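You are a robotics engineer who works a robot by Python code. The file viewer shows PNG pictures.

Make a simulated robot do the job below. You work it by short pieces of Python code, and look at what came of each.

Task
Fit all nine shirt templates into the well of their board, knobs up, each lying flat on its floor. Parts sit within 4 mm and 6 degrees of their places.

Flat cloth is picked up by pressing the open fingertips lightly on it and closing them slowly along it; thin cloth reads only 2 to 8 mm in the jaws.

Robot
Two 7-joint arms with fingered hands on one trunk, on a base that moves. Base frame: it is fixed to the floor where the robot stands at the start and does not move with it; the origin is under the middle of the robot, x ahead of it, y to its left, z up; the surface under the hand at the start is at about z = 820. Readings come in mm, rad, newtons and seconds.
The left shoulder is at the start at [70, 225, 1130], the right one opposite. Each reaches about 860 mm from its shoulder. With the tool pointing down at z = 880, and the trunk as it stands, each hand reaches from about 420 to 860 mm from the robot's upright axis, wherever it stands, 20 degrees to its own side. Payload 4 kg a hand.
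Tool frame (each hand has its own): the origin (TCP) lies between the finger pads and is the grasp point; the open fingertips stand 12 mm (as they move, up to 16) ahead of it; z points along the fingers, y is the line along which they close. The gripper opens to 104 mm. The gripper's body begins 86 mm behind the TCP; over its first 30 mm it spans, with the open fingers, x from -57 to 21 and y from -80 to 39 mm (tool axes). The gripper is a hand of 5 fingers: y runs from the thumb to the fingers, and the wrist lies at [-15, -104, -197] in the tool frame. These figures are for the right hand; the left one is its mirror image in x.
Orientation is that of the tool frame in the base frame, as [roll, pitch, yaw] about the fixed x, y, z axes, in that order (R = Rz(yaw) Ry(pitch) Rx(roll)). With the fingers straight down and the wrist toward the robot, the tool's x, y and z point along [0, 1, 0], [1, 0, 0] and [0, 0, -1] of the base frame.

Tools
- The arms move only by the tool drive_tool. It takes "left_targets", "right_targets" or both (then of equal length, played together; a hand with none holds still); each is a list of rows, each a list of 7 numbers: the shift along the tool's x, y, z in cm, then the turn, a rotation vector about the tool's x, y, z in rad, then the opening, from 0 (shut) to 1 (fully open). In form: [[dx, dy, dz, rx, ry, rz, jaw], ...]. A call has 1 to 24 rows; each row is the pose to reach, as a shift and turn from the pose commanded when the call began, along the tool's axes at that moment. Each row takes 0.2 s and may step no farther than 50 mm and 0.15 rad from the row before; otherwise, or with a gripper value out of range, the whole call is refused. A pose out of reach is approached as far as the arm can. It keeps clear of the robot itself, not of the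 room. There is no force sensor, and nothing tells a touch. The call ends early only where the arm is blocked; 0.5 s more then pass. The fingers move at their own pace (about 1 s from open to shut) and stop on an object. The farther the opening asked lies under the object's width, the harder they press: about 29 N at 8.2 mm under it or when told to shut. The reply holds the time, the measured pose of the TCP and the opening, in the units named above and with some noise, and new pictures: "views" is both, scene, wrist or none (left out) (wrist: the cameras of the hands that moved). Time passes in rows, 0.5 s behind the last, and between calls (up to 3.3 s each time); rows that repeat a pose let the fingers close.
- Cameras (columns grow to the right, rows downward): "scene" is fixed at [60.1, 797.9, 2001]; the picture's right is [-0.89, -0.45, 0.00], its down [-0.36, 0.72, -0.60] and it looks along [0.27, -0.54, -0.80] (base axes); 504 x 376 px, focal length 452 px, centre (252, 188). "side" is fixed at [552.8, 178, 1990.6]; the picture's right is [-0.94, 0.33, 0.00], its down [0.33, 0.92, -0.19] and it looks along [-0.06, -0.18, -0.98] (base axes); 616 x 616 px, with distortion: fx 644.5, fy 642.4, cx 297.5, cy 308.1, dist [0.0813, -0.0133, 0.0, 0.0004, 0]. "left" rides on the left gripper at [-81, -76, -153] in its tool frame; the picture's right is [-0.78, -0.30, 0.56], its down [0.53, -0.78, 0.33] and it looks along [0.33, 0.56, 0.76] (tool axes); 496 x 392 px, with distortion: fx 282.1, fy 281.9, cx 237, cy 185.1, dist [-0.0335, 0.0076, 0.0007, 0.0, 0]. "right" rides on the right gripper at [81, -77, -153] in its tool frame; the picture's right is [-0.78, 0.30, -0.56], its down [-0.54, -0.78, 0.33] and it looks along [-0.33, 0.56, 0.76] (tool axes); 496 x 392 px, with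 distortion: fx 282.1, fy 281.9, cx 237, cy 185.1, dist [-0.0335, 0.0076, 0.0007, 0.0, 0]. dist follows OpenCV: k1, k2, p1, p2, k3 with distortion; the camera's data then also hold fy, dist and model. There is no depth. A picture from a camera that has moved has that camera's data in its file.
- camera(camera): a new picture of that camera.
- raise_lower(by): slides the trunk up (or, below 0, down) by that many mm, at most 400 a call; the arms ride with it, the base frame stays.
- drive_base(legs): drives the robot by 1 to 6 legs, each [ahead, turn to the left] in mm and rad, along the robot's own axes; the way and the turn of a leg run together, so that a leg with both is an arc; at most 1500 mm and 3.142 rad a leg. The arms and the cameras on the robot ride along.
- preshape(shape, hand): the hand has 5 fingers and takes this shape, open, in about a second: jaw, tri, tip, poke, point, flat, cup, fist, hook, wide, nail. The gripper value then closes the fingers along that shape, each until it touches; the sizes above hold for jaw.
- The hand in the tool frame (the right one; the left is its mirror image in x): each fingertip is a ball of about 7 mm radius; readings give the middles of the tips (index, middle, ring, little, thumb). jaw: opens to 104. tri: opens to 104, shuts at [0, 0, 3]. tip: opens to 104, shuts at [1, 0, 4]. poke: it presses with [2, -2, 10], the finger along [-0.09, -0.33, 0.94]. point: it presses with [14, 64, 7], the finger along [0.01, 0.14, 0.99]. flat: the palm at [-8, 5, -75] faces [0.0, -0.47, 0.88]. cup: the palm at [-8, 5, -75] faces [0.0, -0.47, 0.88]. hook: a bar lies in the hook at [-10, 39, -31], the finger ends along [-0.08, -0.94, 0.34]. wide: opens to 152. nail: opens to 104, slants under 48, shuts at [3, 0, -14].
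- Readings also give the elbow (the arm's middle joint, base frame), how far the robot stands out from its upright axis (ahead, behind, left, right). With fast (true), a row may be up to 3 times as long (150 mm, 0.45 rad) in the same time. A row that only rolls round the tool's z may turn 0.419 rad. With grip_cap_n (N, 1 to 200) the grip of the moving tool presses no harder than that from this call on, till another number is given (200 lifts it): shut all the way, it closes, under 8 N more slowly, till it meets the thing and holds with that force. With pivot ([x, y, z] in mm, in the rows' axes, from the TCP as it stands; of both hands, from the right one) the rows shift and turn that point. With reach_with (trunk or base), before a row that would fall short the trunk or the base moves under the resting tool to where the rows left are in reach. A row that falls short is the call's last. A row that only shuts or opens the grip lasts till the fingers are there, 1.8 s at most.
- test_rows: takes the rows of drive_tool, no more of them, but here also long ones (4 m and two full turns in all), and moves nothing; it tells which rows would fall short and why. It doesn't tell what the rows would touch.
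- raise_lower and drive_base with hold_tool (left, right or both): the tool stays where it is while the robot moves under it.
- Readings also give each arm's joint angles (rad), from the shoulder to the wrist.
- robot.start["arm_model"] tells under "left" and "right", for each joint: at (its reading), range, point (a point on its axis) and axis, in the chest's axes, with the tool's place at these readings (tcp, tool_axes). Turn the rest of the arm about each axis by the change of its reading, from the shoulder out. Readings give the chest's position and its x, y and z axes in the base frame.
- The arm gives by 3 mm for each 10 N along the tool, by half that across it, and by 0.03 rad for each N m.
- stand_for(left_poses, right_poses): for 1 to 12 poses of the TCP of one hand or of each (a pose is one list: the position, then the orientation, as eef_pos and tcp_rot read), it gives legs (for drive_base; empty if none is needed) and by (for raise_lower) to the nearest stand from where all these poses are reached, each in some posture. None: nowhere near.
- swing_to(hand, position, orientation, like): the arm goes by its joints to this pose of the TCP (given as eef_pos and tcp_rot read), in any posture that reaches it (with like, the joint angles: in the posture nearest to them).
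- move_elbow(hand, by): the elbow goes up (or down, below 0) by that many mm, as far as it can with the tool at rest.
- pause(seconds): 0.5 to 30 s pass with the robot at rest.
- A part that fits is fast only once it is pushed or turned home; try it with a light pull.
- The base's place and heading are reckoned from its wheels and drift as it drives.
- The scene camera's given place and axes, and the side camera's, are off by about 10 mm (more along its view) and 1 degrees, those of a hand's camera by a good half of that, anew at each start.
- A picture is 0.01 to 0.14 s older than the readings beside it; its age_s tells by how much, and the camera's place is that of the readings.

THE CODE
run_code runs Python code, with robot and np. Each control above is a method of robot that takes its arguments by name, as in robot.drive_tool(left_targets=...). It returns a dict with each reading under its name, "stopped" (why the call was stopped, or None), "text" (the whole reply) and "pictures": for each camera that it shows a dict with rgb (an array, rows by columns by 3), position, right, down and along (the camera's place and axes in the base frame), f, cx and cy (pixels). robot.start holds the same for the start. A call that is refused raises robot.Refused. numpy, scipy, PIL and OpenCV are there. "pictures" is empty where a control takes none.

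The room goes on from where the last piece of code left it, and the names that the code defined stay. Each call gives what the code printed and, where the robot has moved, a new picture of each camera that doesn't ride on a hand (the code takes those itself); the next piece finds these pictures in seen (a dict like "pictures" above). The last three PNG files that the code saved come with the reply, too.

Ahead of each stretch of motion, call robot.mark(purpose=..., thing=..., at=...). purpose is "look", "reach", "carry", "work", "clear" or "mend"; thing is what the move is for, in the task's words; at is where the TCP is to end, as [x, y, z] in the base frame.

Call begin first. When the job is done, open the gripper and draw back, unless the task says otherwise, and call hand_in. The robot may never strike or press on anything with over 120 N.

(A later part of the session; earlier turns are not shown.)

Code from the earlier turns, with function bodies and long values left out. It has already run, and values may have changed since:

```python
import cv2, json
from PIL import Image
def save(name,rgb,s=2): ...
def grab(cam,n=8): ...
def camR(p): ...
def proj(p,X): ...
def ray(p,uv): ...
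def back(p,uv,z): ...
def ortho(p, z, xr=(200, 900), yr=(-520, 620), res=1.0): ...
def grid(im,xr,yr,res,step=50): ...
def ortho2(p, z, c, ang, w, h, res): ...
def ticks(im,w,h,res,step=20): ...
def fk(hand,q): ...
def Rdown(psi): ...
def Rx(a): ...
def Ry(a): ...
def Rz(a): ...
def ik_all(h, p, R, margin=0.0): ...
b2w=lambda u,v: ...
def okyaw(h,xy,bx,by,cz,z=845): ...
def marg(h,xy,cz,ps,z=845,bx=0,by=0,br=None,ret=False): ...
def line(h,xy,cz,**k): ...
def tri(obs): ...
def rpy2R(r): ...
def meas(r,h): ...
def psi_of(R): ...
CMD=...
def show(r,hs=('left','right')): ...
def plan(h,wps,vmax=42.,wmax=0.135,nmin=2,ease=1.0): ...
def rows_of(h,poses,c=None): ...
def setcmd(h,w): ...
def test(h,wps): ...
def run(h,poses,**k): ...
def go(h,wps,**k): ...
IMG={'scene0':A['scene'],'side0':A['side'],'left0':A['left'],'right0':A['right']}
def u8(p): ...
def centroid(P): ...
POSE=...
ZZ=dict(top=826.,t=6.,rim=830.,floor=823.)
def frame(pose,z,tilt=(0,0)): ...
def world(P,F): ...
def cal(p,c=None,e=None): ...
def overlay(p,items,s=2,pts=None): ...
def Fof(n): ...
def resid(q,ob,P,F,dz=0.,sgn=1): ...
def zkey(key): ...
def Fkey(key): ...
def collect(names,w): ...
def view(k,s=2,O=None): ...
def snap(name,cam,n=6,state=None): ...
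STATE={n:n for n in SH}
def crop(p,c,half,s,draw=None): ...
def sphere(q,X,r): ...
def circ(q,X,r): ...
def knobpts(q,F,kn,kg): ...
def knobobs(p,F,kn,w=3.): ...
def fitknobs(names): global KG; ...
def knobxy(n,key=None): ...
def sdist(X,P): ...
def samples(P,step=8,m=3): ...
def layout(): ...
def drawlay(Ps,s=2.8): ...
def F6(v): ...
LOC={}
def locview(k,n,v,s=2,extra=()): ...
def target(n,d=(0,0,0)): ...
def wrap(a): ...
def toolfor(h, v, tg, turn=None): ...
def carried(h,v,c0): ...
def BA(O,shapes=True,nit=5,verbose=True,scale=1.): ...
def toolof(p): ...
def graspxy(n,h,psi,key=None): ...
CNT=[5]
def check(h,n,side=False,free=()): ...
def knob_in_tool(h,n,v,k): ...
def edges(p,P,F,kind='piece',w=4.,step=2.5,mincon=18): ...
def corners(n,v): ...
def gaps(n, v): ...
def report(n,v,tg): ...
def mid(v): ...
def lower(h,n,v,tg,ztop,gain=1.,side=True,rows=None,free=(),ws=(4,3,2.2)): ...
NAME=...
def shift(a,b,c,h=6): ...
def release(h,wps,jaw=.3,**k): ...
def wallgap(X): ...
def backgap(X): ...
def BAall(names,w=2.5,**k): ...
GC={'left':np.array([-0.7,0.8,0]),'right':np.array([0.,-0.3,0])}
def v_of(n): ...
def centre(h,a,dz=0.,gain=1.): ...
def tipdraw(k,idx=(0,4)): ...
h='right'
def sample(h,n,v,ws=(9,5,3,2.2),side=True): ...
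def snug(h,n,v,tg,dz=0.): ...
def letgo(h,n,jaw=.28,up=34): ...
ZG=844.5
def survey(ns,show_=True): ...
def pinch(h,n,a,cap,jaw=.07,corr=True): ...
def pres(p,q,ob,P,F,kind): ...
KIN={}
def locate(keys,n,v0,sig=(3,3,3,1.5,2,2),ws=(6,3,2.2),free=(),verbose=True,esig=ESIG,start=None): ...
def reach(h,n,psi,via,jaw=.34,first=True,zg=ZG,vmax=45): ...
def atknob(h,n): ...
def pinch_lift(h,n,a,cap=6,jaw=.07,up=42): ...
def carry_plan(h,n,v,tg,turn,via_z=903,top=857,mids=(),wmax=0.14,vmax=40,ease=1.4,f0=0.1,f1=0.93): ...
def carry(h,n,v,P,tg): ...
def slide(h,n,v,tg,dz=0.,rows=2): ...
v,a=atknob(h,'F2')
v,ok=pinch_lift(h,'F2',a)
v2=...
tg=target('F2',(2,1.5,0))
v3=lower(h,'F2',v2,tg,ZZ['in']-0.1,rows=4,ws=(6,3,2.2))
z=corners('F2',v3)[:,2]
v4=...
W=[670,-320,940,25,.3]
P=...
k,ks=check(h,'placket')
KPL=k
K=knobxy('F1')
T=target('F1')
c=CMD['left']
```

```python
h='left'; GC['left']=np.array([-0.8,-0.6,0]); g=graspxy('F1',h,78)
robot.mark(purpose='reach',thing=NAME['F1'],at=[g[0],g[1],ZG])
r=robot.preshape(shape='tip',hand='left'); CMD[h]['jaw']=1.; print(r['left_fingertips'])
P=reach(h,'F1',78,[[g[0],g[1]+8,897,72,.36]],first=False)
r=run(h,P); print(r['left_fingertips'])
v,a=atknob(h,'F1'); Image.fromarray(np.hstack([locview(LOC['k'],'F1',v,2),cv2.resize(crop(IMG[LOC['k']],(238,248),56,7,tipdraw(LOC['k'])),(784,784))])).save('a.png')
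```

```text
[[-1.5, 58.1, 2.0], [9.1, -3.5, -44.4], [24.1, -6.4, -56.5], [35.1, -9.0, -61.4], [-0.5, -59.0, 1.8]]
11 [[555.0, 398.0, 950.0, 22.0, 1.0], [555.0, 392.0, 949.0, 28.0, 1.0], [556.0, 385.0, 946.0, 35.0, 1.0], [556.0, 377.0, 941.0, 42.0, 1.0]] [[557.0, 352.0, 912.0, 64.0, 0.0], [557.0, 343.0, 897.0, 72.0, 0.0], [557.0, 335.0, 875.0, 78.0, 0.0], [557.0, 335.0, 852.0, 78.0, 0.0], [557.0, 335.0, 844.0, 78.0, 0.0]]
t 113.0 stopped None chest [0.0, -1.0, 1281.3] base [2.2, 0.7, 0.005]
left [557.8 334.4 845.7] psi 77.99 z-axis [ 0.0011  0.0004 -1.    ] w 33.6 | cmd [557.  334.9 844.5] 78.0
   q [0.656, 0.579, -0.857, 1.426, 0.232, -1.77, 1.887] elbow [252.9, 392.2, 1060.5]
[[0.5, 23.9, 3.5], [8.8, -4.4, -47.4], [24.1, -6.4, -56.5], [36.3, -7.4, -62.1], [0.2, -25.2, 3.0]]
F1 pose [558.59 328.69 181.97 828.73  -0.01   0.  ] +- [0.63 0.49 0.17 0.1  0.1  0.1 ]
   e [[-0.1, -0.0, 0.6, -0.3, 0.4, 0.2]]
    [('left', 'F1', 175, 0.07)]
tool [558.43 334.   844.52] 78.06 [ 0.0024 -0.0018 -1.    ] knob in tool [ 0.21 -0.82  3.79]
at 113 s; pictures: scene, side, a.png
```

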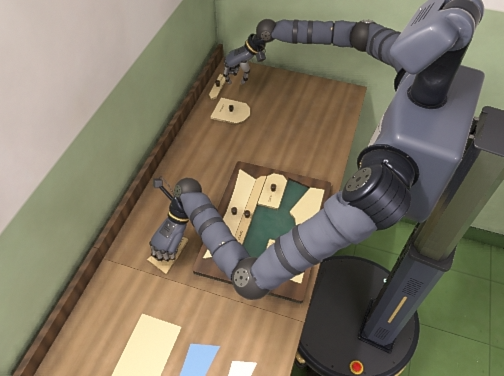

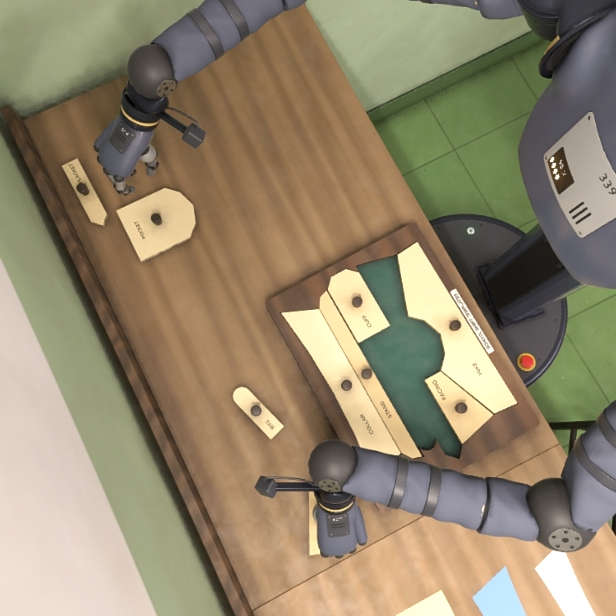

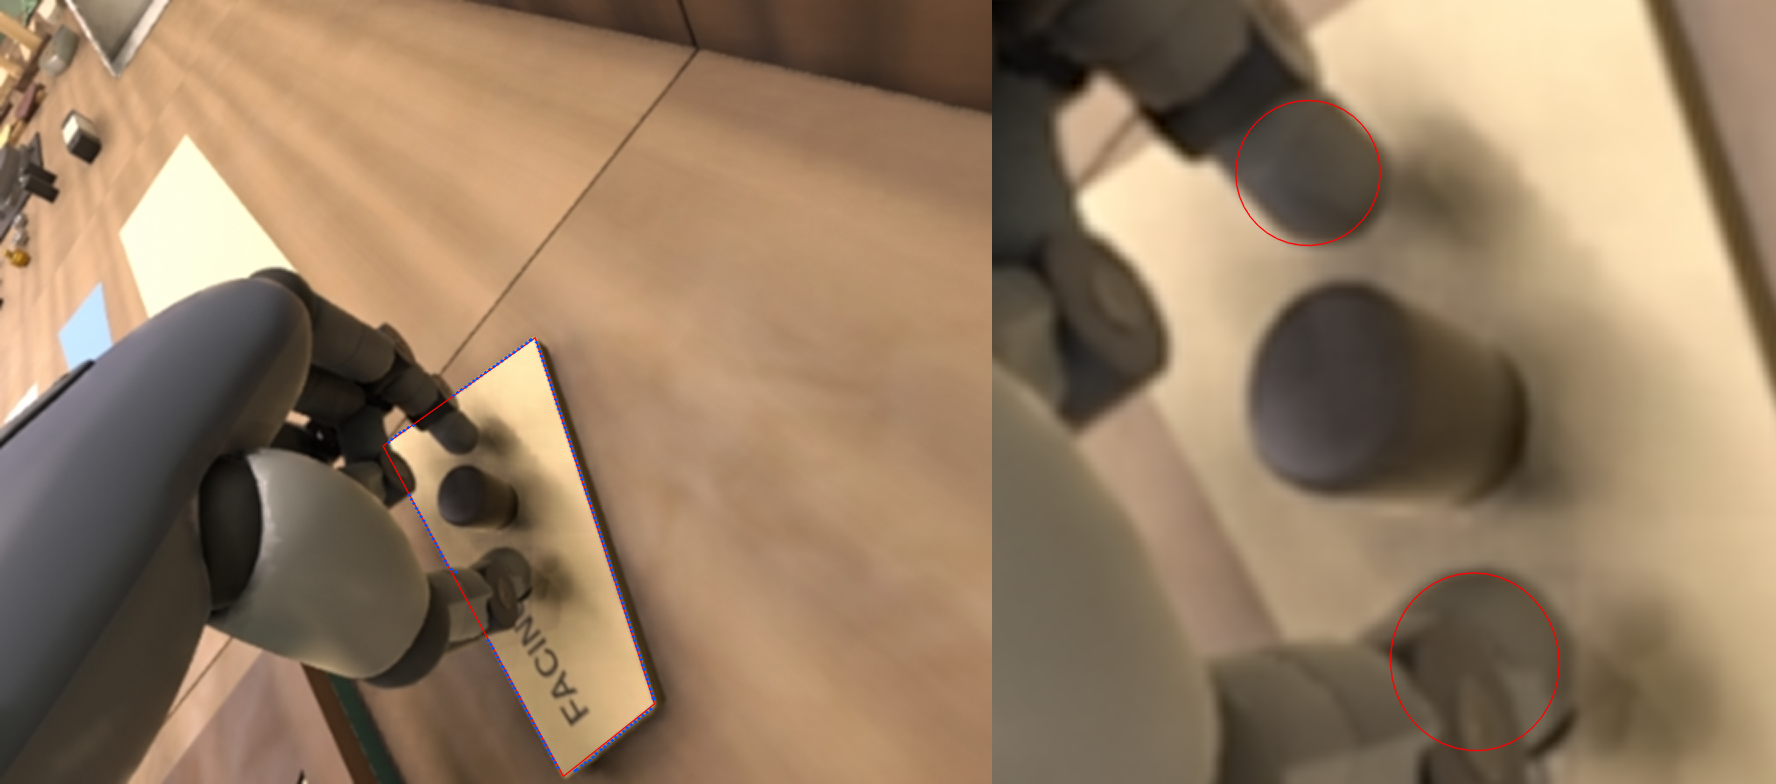

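```python
from scipy.optimize import minimize
def best_drop(n,lim=4.):
    def cost(d):
        tg=target(n,d); gp=gaps(n,np.r_[tg,ZZ['in'],0,0]); return -min(list(gp.values())+[3.5])+0.03*np.hypot(d[0],d[1])+0.1*abs(d[2])+max(0,np.hypot(d[0],d[1])-lim)
    s=min((minimize(cost,x0,method='Nelder-Mead',options=dict(initial_simplex=np.array(x0)+np.vstack([np.zeros(3),np.diag([1,1,.3])]),maxfev=250)) for x0 in([0,0,0],[1,-1,0],[-1,1,0])),key=lambda s:s.fun)
    print('best drop',s.x.round(2),gaps(n,np.r_[target(n,s.x),ZZ['in'],0,0])); return s.x
d=best_drop('F1')
v,ok=pinch_lift(h,'F1',a)
if ok:
    tg=target('F1',d); P=carry_plan(h,'F1',v,tg,-172,via_z=905,wmax=0.142,ease=1.3); print(P[[0,1,2,3,-4,-3,-2,-1]].round(1))
    if len(P)<=24: v2=carry(h,'F1',v,P,tg)
```

```text
best drop [-0.55 -0.97 -0.04] {'cuff': 2.28, 'yoke': 2.0, 'well': 2.0}
t 114.3 stopped None chest [0.0, -0.8, 1281.3] base [2.2, 0.7, 0.005]
left [557.1 333.6 844.2] psi 77.99 z-axis [ 0.0006 -0.0018 -1.    ] w 17.4 | cmd [556.  334.9 844.5] 78.0
   q [0.654, 0.579, -0.857, 1.429, 0.232, -1.77, 1.888] elbow [251.5, 393.7, 1062.6]
[-0.2, 14.2, 2.8] [-0.1, -14.5, 3.7]
F1 pose [558.6  329.15 180.98 828.81   0.04   0.02] +- [0.75 0.76 0.23 0.28 0.28 0.26]
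   e [[0.2, 0.2, 0.4, 0.2, -0.4, 0.1]]
    [('left', 'F1', 176, 0.04)]
tool [557.3  334.14 843.49] 78.11 [ 0.0018  0.     -1.    ] knob in tool [-0.93 -0.26  2.68]
grip ok True
24
[[556.  334.9 854.6  77.1   0.1]
 [553.3 330.8 883.   71.6   0.1]
 [546.4 320.2 903.3  63.6   0.1]
 [538.5 308.1 905.   55.6   0.1]
 [328.4 -12.5 902.1 -80.6   0.1]
 [322.7 -21.2 891.6 -87.6   0.1]
 [319.8 -25.5 877.4 -91.8   0.1]
 [319.1 -26.7 872.7 -93.2   0.1]]
t 119.7 stopped None chest [0.1, 0.1, 1281.2] base [2.2, 0.7, 0.005]
left [320.6 -26.7 871.6] psi -93.15 z-axis [-0.001  -0.0005 -1.    ] w 17.3 | cmd [319.1 -26.7 872.7] -93.24
   q [0.901, 0.559, -1.562, 2.025, 1.016, -0.873, -0.183] elbow [295.3, 383.3, 1100.4]
expected [315.62 -21.43   9.74 857.    -0.04  -0.02]
F1 pose [317.   -23.01   9.58 857.64  -0.63  -0.86] +- [0.25 0.27 0.41 0.39 0.77 0.53]
   e [[-0.3, 0.1, 0.1, 0.5, -1.9, 1.3]]
    [('left', 'F1', 132, 0.1), ('left', 'collar', 54, 0.15), ('left', 'stand', 47, 0.06), ('left', 'cuff', 26, 0.44), ('left', 'yoke', 218, 0.12), ('left', 'placket', 12, 0.15)]
tool [319.34 -27.95 872.2 ] -93.06 [ 0.0001 -0.0006 -1.    ] knob in tool [-1.43 -0.57  2.49]
off (u,v) [1.79 1.09] deg -0.16 underside z 848.7 850.8 gaps {'cuff': 1.22, 'yoke': 3.65, 'well': 0.32}
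at 120 s; pictures: scene, side, a.png
```

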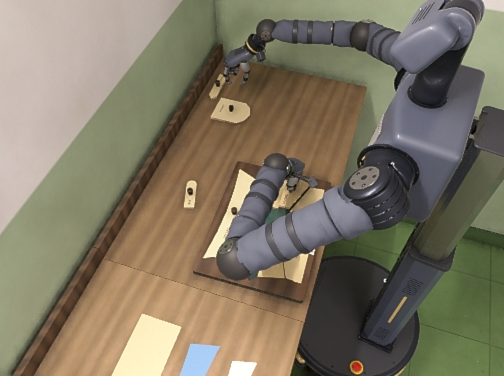

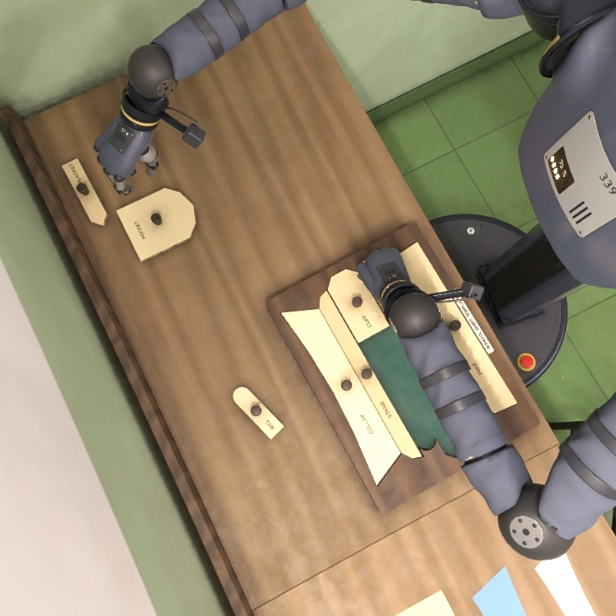

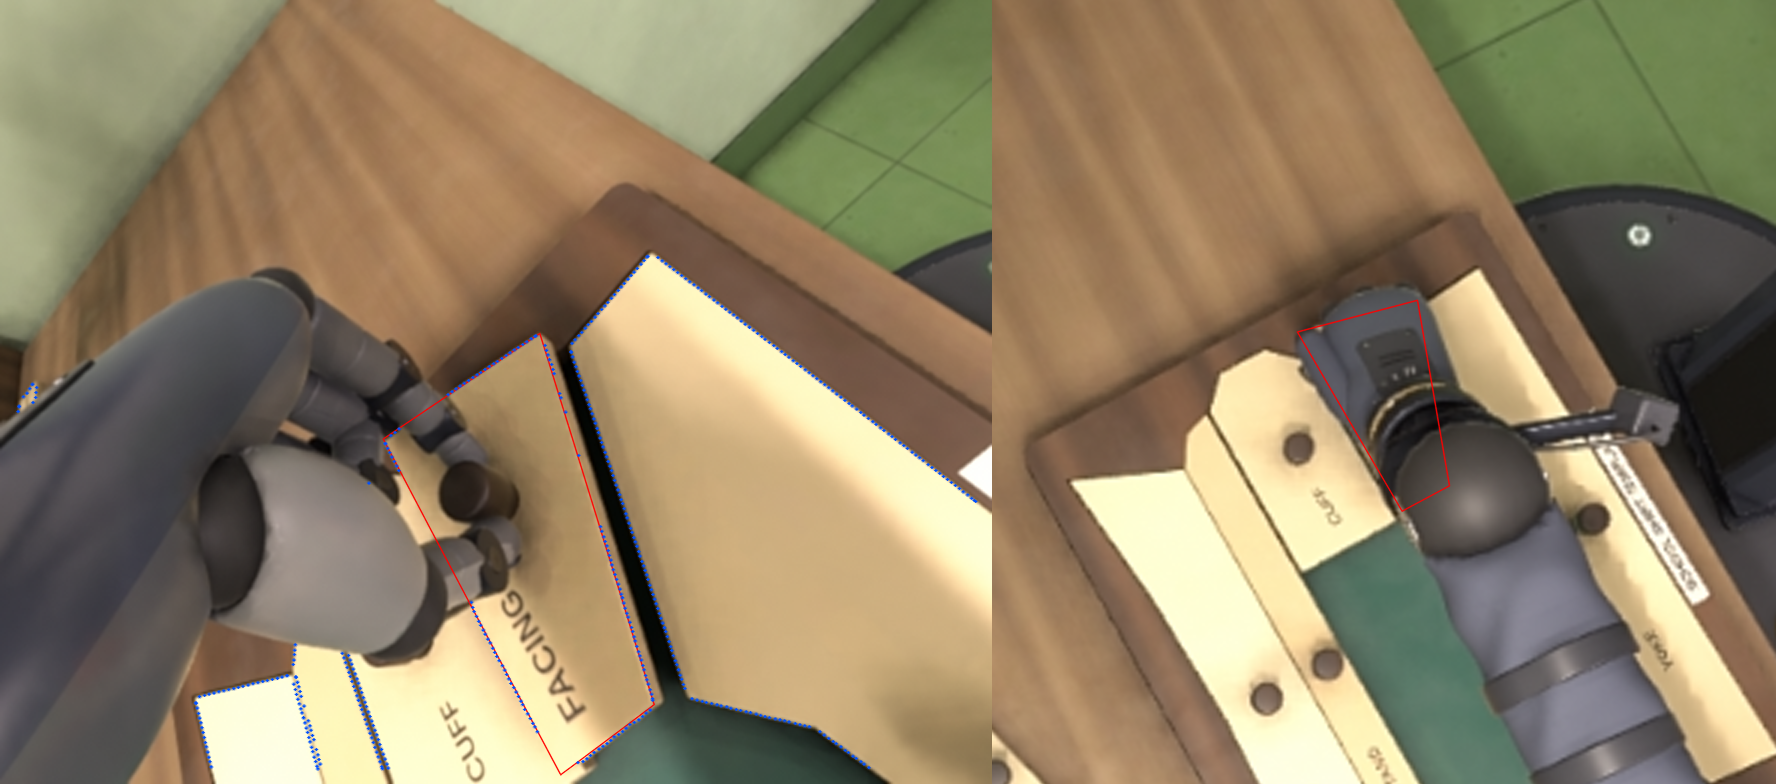

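```python
v3=lower(h,'F1',v2,tg,851.3,rows=2,ws=(5,3,2.2))
if min(gaps('F1',v3).values())>0.6:
    v4=lower(h,'F1',v3,tg,ZZ['in']-0.2,gain=0.7,rows=3,ws=(5,3,2.2)); report('F1',v4,target('F1'))
    Image.fromarray(locview(LOC['k'],'F1',v4,2)).save('a.png')
```

```text
t 120.5 stopped None chest [0.3, 0.0, 1281.2] base [2.2, 0.7, 0.005]
left [318.1 -26.  866.2] psi -93.15 z-axis [-0.001  -0.0005 -1.    ] w 17.3 | cmd [317.6 -25.  866.3] -93.08
   q [0.888, 0.56, -1.569, 2.014, 1.007, -0.86, -0.192] elbow [296.3, 382.8, 1098.1]
F1 pose [316.23 -22.05   9.54 850.76  -0.65  -0.82] +- [0.23 0.28 0.37 0.38 0.71 0.51]
   e [[-0.5, -0.3, -0.1, -0.9, -0.6, -0.2]]
    [('left', 'F1', 161, 0.07), ('left', 'collar', 54, 0.12), ('left', 'stand', 47, 0.09), ('left', 'cuff', 25, 0.47), ('left', 'yoke', 223, 0.12), ('left', 'placket', 11, 0.16)]
tool [318.54 -26.99 865.41] -93.03 [-0.      0.0003 -1.    ] knob in tool [-1.4  -0.56  2.59]
off (u,v) [0.72 0.49] deg -0.2 underside z 841.8 843.9 gaps {'cuff': 1.78, 'yoke': 2.67, 'well': 1.19}
t 121.5 stopped None chest [0.1, 0.1, 1281.2] base [2.2, 0.7, 0.005]
left [318.5 -26.  856.3] psi -93.04 z-axis [-0.001  -0.0005 -1.    ] w 17.3 | cmd [317.2 -24.6 855.9] -92.94
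   q [0.873, 0.56, -1.578, 1.993, 0.998, -0.843, -0.206] elbow [290.3, 382.7, 1095.2]
F1 pose [315.51 -20.97   9.66 840.69  -0.13   0.27] +- [0.22 0.26 0.32 0.37 0.59 0.41]
   e [[-0.3, -1.0, 0.2, -1.2, -0.1, 0.2]]
    [('left', 'F1', 185, 0.05), ('left', 'collar', 46, 0.23), ('left', 'stand', 49, 0.08), ('left', 'cuff', 37, 0.2), ('left', 'yoke', 160, 0.05), ('left', 'placket', 9, 0.14)]
tool [317.79 -25.95 855.22] -93.01 [-0.0002 -0.0021 -1.    ] knob in tool [-1.12 -0.52  2.52]
off (u,v) [-0.47 -0.03] deg -0.08 underside z 832.5 833.0 gaps {'cuff': 2.42, 'yoke': 1.7, 'well': 2.16}
off (u,v) [-1.02 -1.  ] deg -0.12 underside z 832.5 833.0 gaps {'cuff': 2.42, 'yoke': 1.7, 'well': 2.16}
at 121 s; pictures: scene, side, a.png
```

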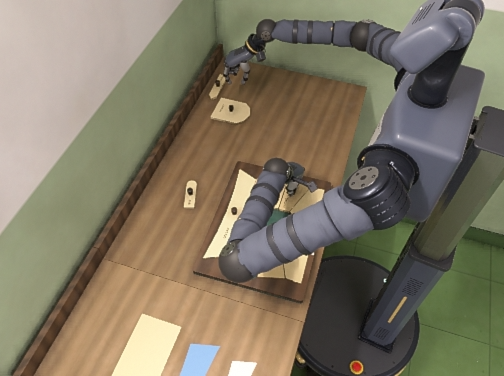

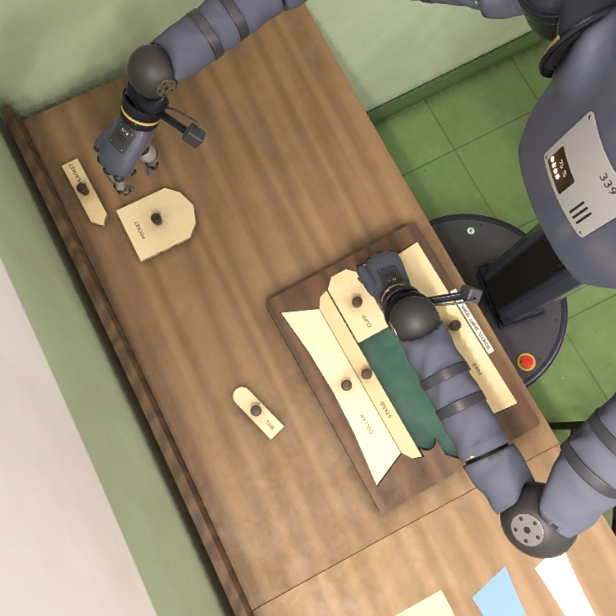

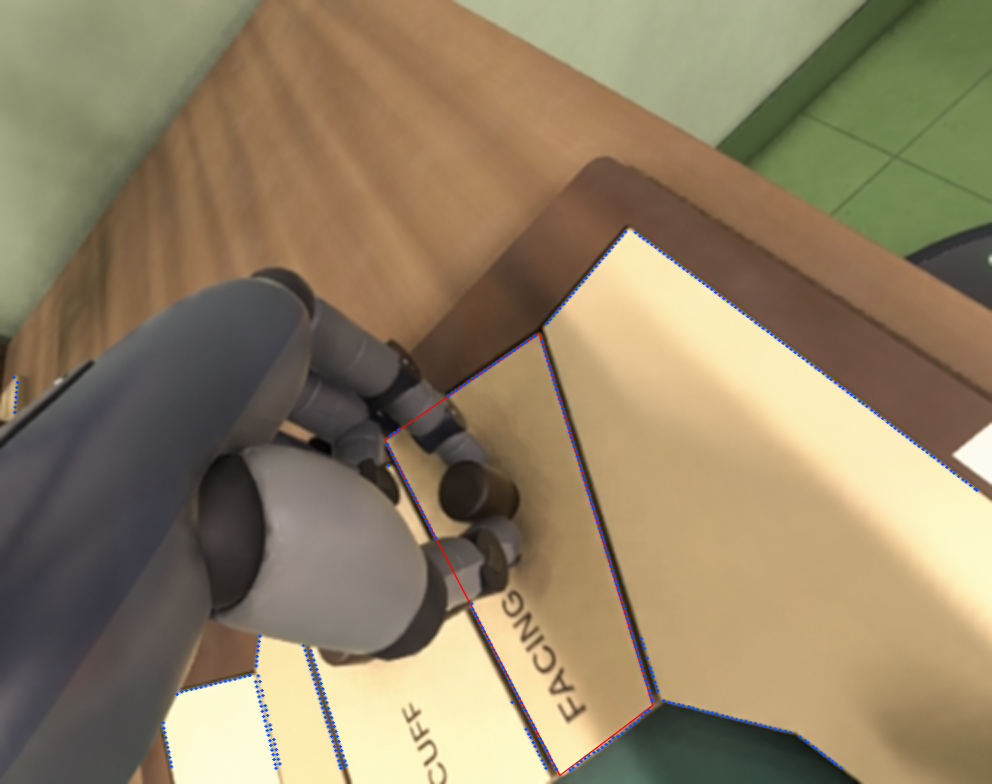

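```python
tg=target('F1',(1.3,-0.6,0)); r=snug(h,'F1',v4,tg,0.2)
c=CMD[h]; g=graspxy('tab',h,-100)
P=reach(h,'tab',-100,[[c['p'][0]+36,c['p'][1]+17,912,c['psi']-1,.3],[g[0]-26,g[1]-12,897,-99,.34]],vmax=42)
r=run(h,P)
POSE['F1@']=target('F1',(0.7,-0.7,0)); STATE['F1']='F1@'; KIN.pop('F1')
survey(['yoke','cuff','F1'])
v,a=atknob(h,'tab'); Image.fromarray(locview(LOC['k'],'tab',v,2)).save('a.png')
d=best_drop('tab',5)
```

```text
t 121.9 stopped None chest [-0.0, 0.2, 1281.2] base [2.2, 0.7, 0.005]
left [318.2 -27.4 854.7] psi -93.15 z-axis [-0.0009  0.0016 -1.    ] w 17.3 | cmd [318.  -26.8 856.1] -92.82
   q [0.873, 0.553, -1.576, 1.99, 0.997, -0.846, -0.202] elbow [294.2, 379.5, 1092.4]
13 [[318.0, -27.0, 856.0, -93.0, 0.0], [318.0, -27.0, 867.0, -93.0, 0.0], [324.0, -24.0, 897.0, -93.0, 0.0], [359.0, -7.0, 912.0, -94.0, 0.0]] [[550.0, 85.0, 903.0, -98.0, 0.0], [588.0, 103.0, 897.0, -99.0, 0.0], [613.0, 114.0, 874.0, -100.0, 0.0], [613.0, 114.0, 852.0, -100.0, 0.0], [613.0, 114.0, 844.0, -100.0, 0.0]]
t 125.8 stopped None chest [1.4, 0.7, 1281.7] base [2.2, 0.7, 0.005]
left [611.7 112.5 845.1] psi -99.97 z-axis [-0.004   0.0001 -1.    ] w 35.5 | cmd [612.7 114.2 844.5] -100.0
   q [1.089, 0.258, -1.262, 0.599, 1.838, -1.257, -1.625] elbow [358.4, 292.0, 1136.2]
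yoke [235.19  89.86   9.75 840.03   0.16  -0.58] [173, 36] off (u,v) [-0.17 -1.94] deg -0.02 underside z 831.5 832.6 gaps {'F1': 2.92, 'F2': 2.34, 'well': -0.28}
cuff [377.57  -7.68   9.55 840.34   0.01  -0.18] [78, 11] off (u,v) [ 0.02 -0.05] deg -0.23 underside z 832.2 832.5 gaps {'stand': 3.0, 'F1': 2.04, 'well': 0.95}
F1 [315.37 -22.98   9.61 840.38   0.04  -0.15] [72, 6] off (u,v) [ 0.94 -1.48] deg -0.16 underside z 832.2 832.5 gaps {'cuff': 2.91, 'yoke': 2.18, 'well': 0.35}
tab pose [ 612.42  116.57 -154.61  828.72    0.      0.  ] +- [0.32 0.44 0.17 0.1  0.1  0.1 ]
   e [[-0.2, 0.2, 0.4, -1.2, 0.5, -1.0]]
    [('left', 'tab', 107, 0.05), ('left', 'collar', 124, 0.05), ('left', 'pocket', 76, 0.07), ('left', 'placket', 26, 0.1)]
tool [612.86 113.17 844.76] -100.09 [-0.0029  0.0009 -1.    ] knob in tool [-0.37 -2.06  4.04]
best drop [ 5.   -0.05  0.  ] {'stand': 3.22, 'well': 3.09}
at 126 s; pictures: scene, side, well.png, a.png
```

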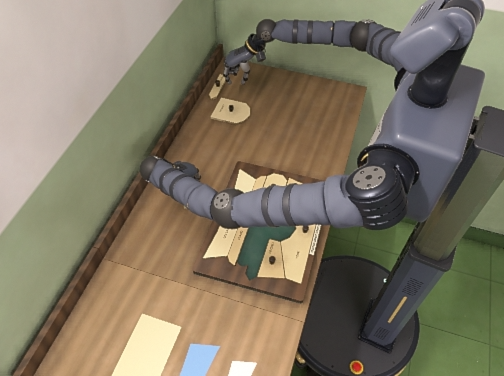

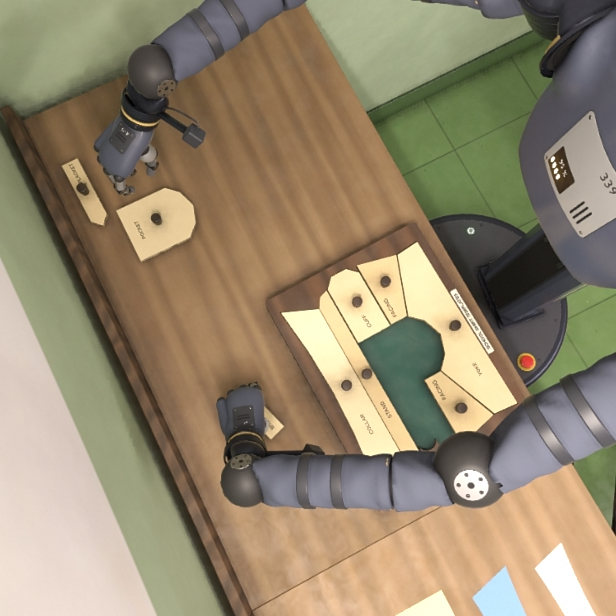

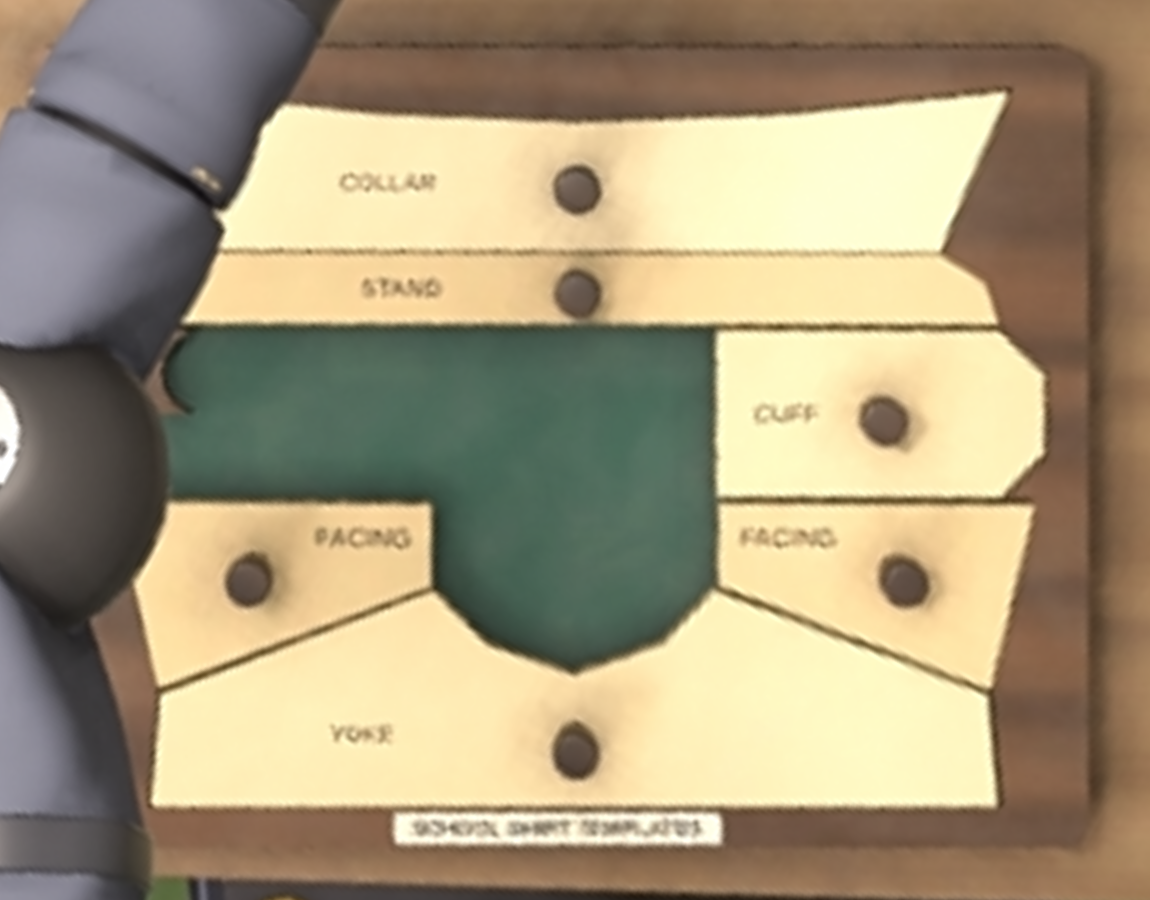

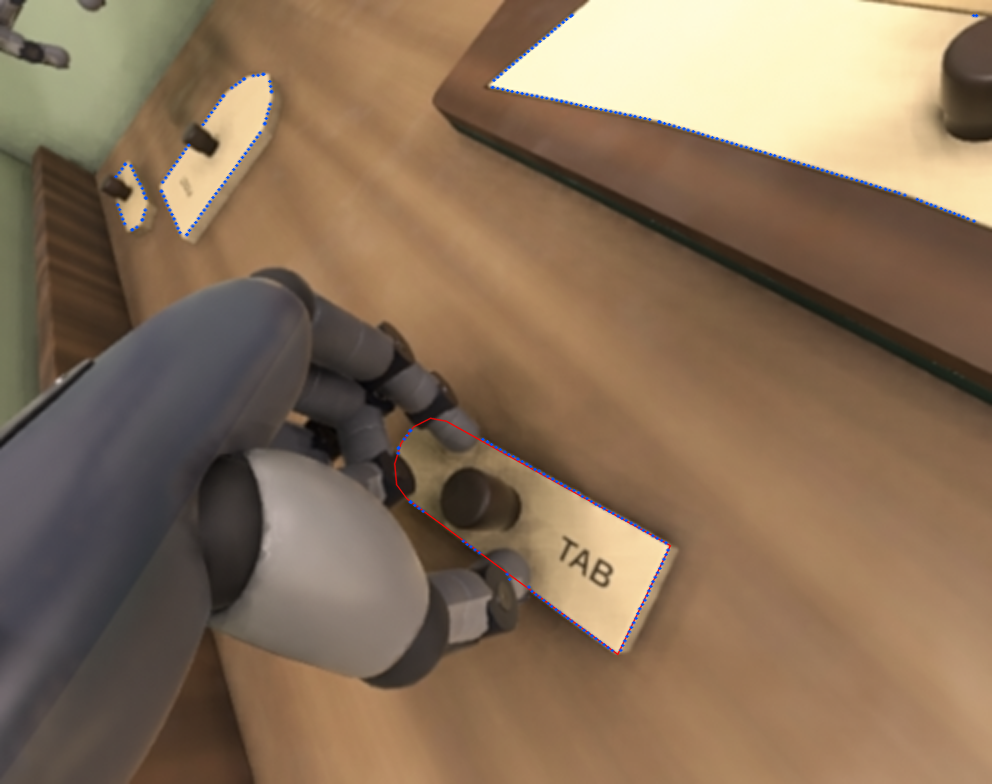

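```python
v,ok=pinch_lift(h,'tab',a)
if ok:
    tg=target('tab',(5,-0.8,0)); P=carry_plan(h,'tab',v,tg,164,via_z=905,wmax=0.138,ease=1.3); print(P[[0,1,2,3,-4,-3,-2,-1]].round(1))
    if len(P)<=24: v2=carry(h,'tab',v,P,tg)
```

```text
t 126.9 stopped None chest [1.3, 0.8, 1281.7] base [2.2, 0.7, 0.005]
left [614.5 114.8 843.2] psi -99.97 z-axis [-0.0037  0.0023 -1.    ] w 18.2 | cmd [613.3 115.6 844.5] -100.0
   q [1.093, 0.25, -1.26, 0.576, 1.84, -1.26, -1.637] elbow [359.9, 286.0, 1137.8]
[-0.3, 14.5, 2.8] [-0.1, -15.6, 2.3]
tab pose [ 611.81  116.84 -155.07  828.75   -0.1    -0.02] +- [0.34 0.51 0.25 0.28 0.27 0.29]
   e [[-0.4, -0.2, 0.6, -1.7, -1.4, -0.9]]
    [('left', 'tab', 107, 0.04), ('left', 'collar', 121, 0.05), ('left', 'pocket', 76, 0.05), ('left', 'placket', 25, 0.13)]
tool [614.5  114.27 843.83] -100.07 [-0.0017  0.002  -1.    ] knob in tool [-2.47 -0.86  3.09]
grip ok True
24
[[613.3 115.6 854.5 -99.1   0.1]
 [608.7 117.4 882.8 -93.9   0.1]
 [596.8 122.1 903.3 -86.2   0.1]
 [585.3 126.6 905.  -78.4   0.1]
 [370.  211.5 902.1  52.7   0.1]
 [361.  215.1 891.7  59.5   0.1]
 [355.9 217.1 877.4  63.5   0.1]
 [354.3 217.7 872.7  64.8   0.1]]
t 132.1 stopped None chest [1.4, -0.6, 1280.7] base [2.2, 0.7, 0.005]
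left [355.1 218.  871.7] psi 65.04 z-axis [-0.0042 -0.0042 -1.    ] w 18.7 | cmd [354.3 217.7 872.7] 64.85
   q [0.93, 0.749, -1.688, 2.208, 0.557, -2.002, 2.628] elbow [271.3, 435.7, 1124.3]
expected [355.46 216.13   9.78 857.     0.1   -0.01]
tab pose [356.86 214.98   9.92 857.07  -0.43   0.37] +- [0.19 0.27 0.24 0.53 0.59 1.48]
   e [[-0.8, 0.3, 0.6, -1.7, -1.1, -0.1]]
    [('left', 'tab', 121, 0.03), ('left', 'collar', 224, 0.21), ('left', 'stand', 239, 0.21), ('left', 'F2', 76, 0.33), ('left', 'yoke', 34, 0.09), ('side', 'tab', 36, 0.02)]
tool [355.11 218.02 871.99] 64.92 [-0.0021 -0.004  -1.    ] knob in tool [-2.28 -0.67  2.93]
off (u,v) [1.38 1.18] deg 0.14 underside z 848.7 849.5 gaps {'stand': 2.73, 'well': 3.92}
at 132 s; pictures: scene, side, a.png
```

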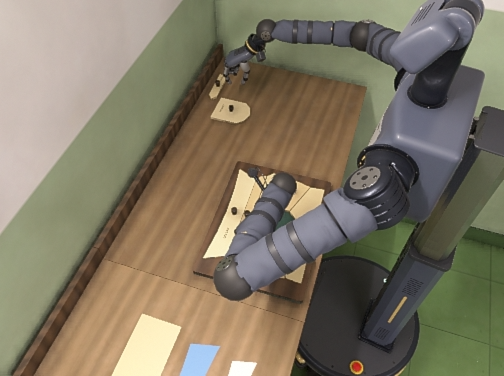

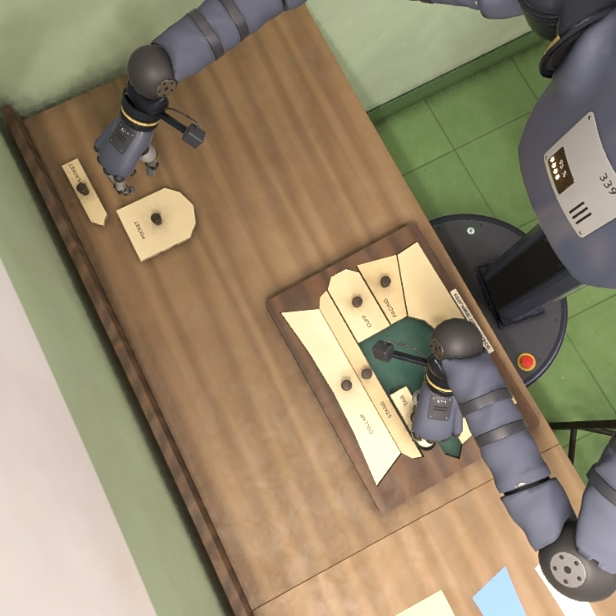

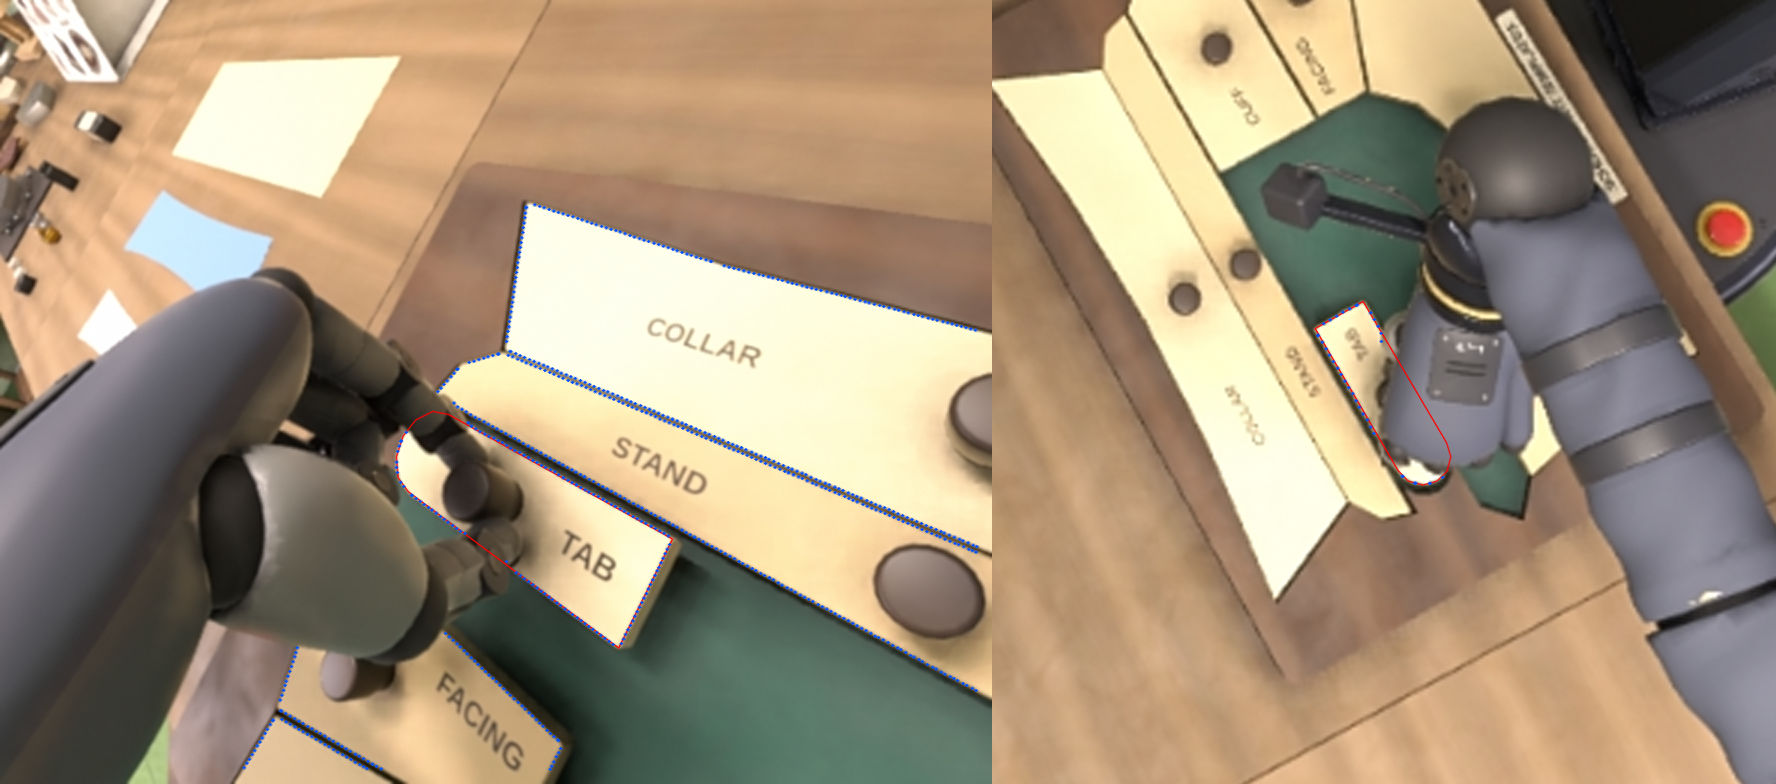

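```python
tg=target('tab',(4.5,0.2,0.3))
v3=lower(h,'tab',v2,tg,ZZ['in']-0.1,rows=4,ws=(6,3,2.2))
z=corners('tab',v3)[:,2]
if z.max()<835.5:
    v4=slide(h,'tab',v3,target('tab',(-1.2,0.9,0.7)),dz=0.1)
    Image.fromarray(locview(LOC['k'],'tab',v4,2)).save('a.png')
```

```text
t 133.4 stopped None chest [1.1, -0.6, 1280.7] base [2.2, 0.7, 0.005]
left [353.5 219.3 855.9] psi 64.93 z-axis [ 0.0043 -0.0003 -1.    ] w 18.7 | cmd [353.8 219.6 856.1] 65.01
   q [0.92, 0.74, -1.728, 2.173, 0.524, -1.963, 2.646] elbow [271.4, 431.8, 1121.1]
tab pose [355.71 216.37   9.86 840.64   0.33   0.13] +- [0.17 0.27 0.23 0.53 0.57 1.22]
   e [[-1.7, -0.5, 1.4, -1.7, 1.9, 0.0]]
    [('left', 'tab', 121, 0.03), ('left', 'collar', 232, 0.13), ('left', 'stand', 241, 0.14), ('left', 'F2', 69, 0.53), ('left', 'yoke', 28, 0.39), ('side', 'tab', 34, 0.1)]
tool [353.97 219.24 855.84] 64.91 [ 0.0051  0.0011 -1.    ] knob in tool [-2.2  -0.71  3.2 ]
off (u,v) [ 0.31 -0.72] deg -0.21 underside z 832.3 833.0 gaps {'stand': 3.63, 'well': 2.54}
t 134.1 stopped None chest [1.1, -0.6, 1280.7] base [2.2, 0.7, 0.005]
left [354.5 224.5 855. ] psi 65.39 z-axis [ 0.0056  0.0003 -1.    ] w 18.7 | cmd [354.2 225.7 856.2] 65.62
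   q [0.92, 0.757, -1.724, 2.173, 0.524, -1.955, 2.642] elbow [272.7, 436.7, 1124.6]
tab pose [356.6  221.73  10.36 840.43   0.04  -0.39] +- [0.2  0.29 0.24 0.55 0.56 1.26]
   e [[-1.0, -0.2, 0.9, -2.0, 0.3, 0.1]]
    [('left', 'tab', 123, 0.03), ('left', 'collar', 227, 0.15), ('left', 'stand', 190, 0.1), ('left', 'F2', 67, 0.47), ('left', 'yoke', 21, 0.26), ('side', 'tab', 30, 0.2)]
off (u,v) [-0.32  1.27] deg 0.58 underside z 832.3 832.6 gaps {'stand': 1.33, 'well': -0.92}
at 134 s; pictures: scene, side, a.png
```

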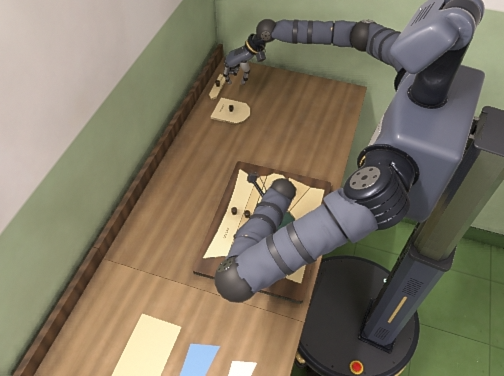

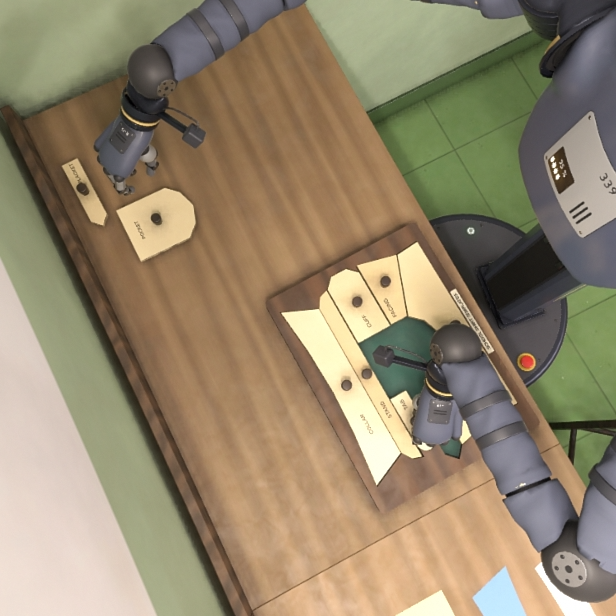

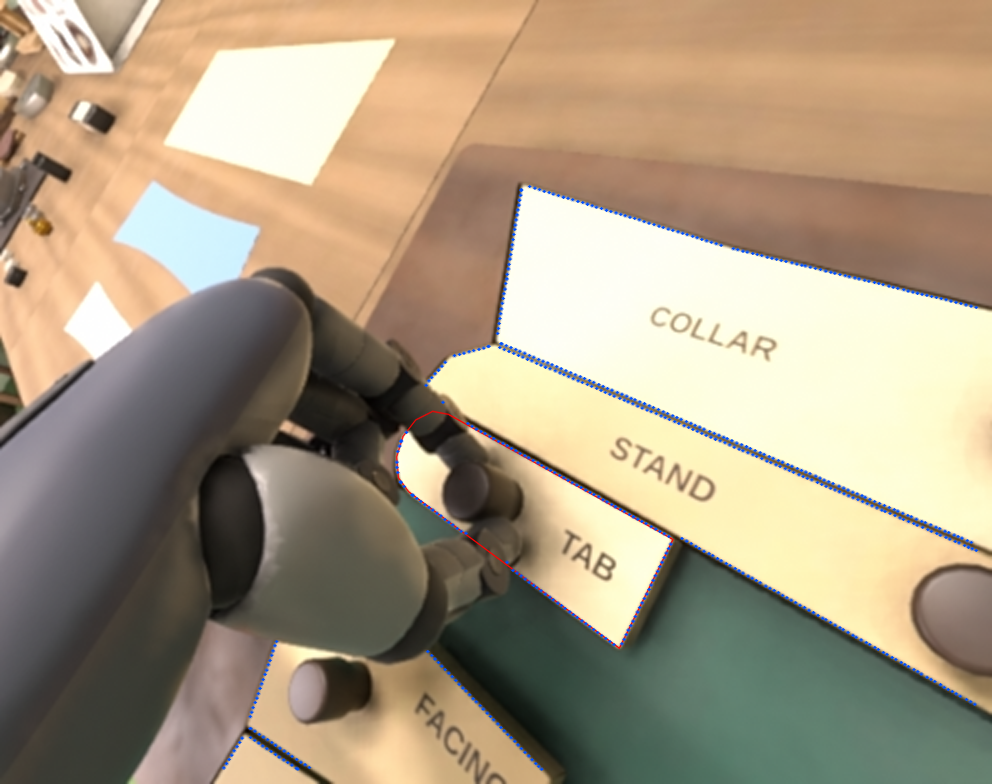

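```python
c=CMD[h]; W=[470,430,985,15,.4]
wps=[[c['p'][0],c['p'][1],c['p'][2]+28,c['psi']-2,.28],[c['p'][0]+24,c['p'][1]+36,922,c['psi']-11,.3],W]
test(h,wps)
P=release(h,wps,jaw=.28,vmax=42,ease=1.4); print(len(P))
robot.mark(purpose='clear',thing=NAME['tab'],at=W[:3])
r=run(h,P)
POSE['tab@']=v4[:3].copy(); STATE['tab']='tab@'; KIN.pop('tab')
survey(['stand','F2','F1','tab'])
K=knobxy('placket')
for kk in(KPL,'right17','side'+str(CNT[0])):
    pass
# ledge: foot and top front edge, from several views
tiles=[]
for kk,z in((KPL,820.7),('right0',820.7),('side'+str(CNT[0]),820.7),(KPL,880),('right0',880),('side'+str(CNT[0]),880)):
    im=ortho2(cal(IMG[kk]),z,K[:2]+[20,70],np.radians(7.3),300,150,0.5); im=(255*(im/255.)**0.6).astype(np.uint8); tiles.append(ticks(im,300,150,0.5))
Image.fromarray(np.hstack([np.vstack(tiles[:3]),np.vstack(tiles[3:])])).save('a.png'); print(K)
```

```text
every row is in reach
left fingertips at the last pose, as now bent (base frame): [[484.0, 432.0, 982.0], [465.0, 437.0, 1044.0], [460.0, 453.0, 1050.0], [456.0, 464.0, 1055.0], [456.0, 426.0, 983.0]]
11
t 137.4 stopped None chest [0.1, 0.8, 1281.3] base [2.2, 0.7, 0.005]
left [469.9 430.5 985.2] psi 15.14 z-axis [ 0.      0.0021 -1.    ] w 42.2 | cmd [470. 430. 985.] 15.0
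   q [1.271, 1.531, -1.597, 2.054, 0.812, -0.902, 1.091] elbow [100.5, 555.0, 1274.2]
stand [406.9  118.67   9.67 840.45  -0.01  -0.02] [93, 17] off (u,v) [0.52 1.7 ] deg -0.11 underside z 832.4 832.5 gaps {'collar': 0.75, 'cuff': 3.06, 'tab': 1.66, 'well': -0.31}
F2 [273.77 222.64   9.35 840.42   0.03  -0.08] [80, 29] off (u,v) [-0.7  -0.71] deg -0.43 underside z 832.4 832.5 gaps {'yoke': 2.17, 'well': 0.54}
F1 [315.34 -23.     9.52 840.37   0.03  -0.13] [72, 15] off (u,v) [ 0.95 -1.52] deg -0.26 underside z 832.3 832.5 gaps {'cuff': 3.02, 'yoke': 2.06, 'well': 0.26}
tab [356.29 221.77  10.29 840.39   0.    -0.05] [58, 20] off (u,v) [-0.41  0.97] deg 0.51 underside z 832.4 832.4 gaps {'stand': 2.03, 'well': -0.83}
[ 787.07959047 -383.15579496  828.72032329]
at 137 s; pictures: scene, side, well.png, a.png
```

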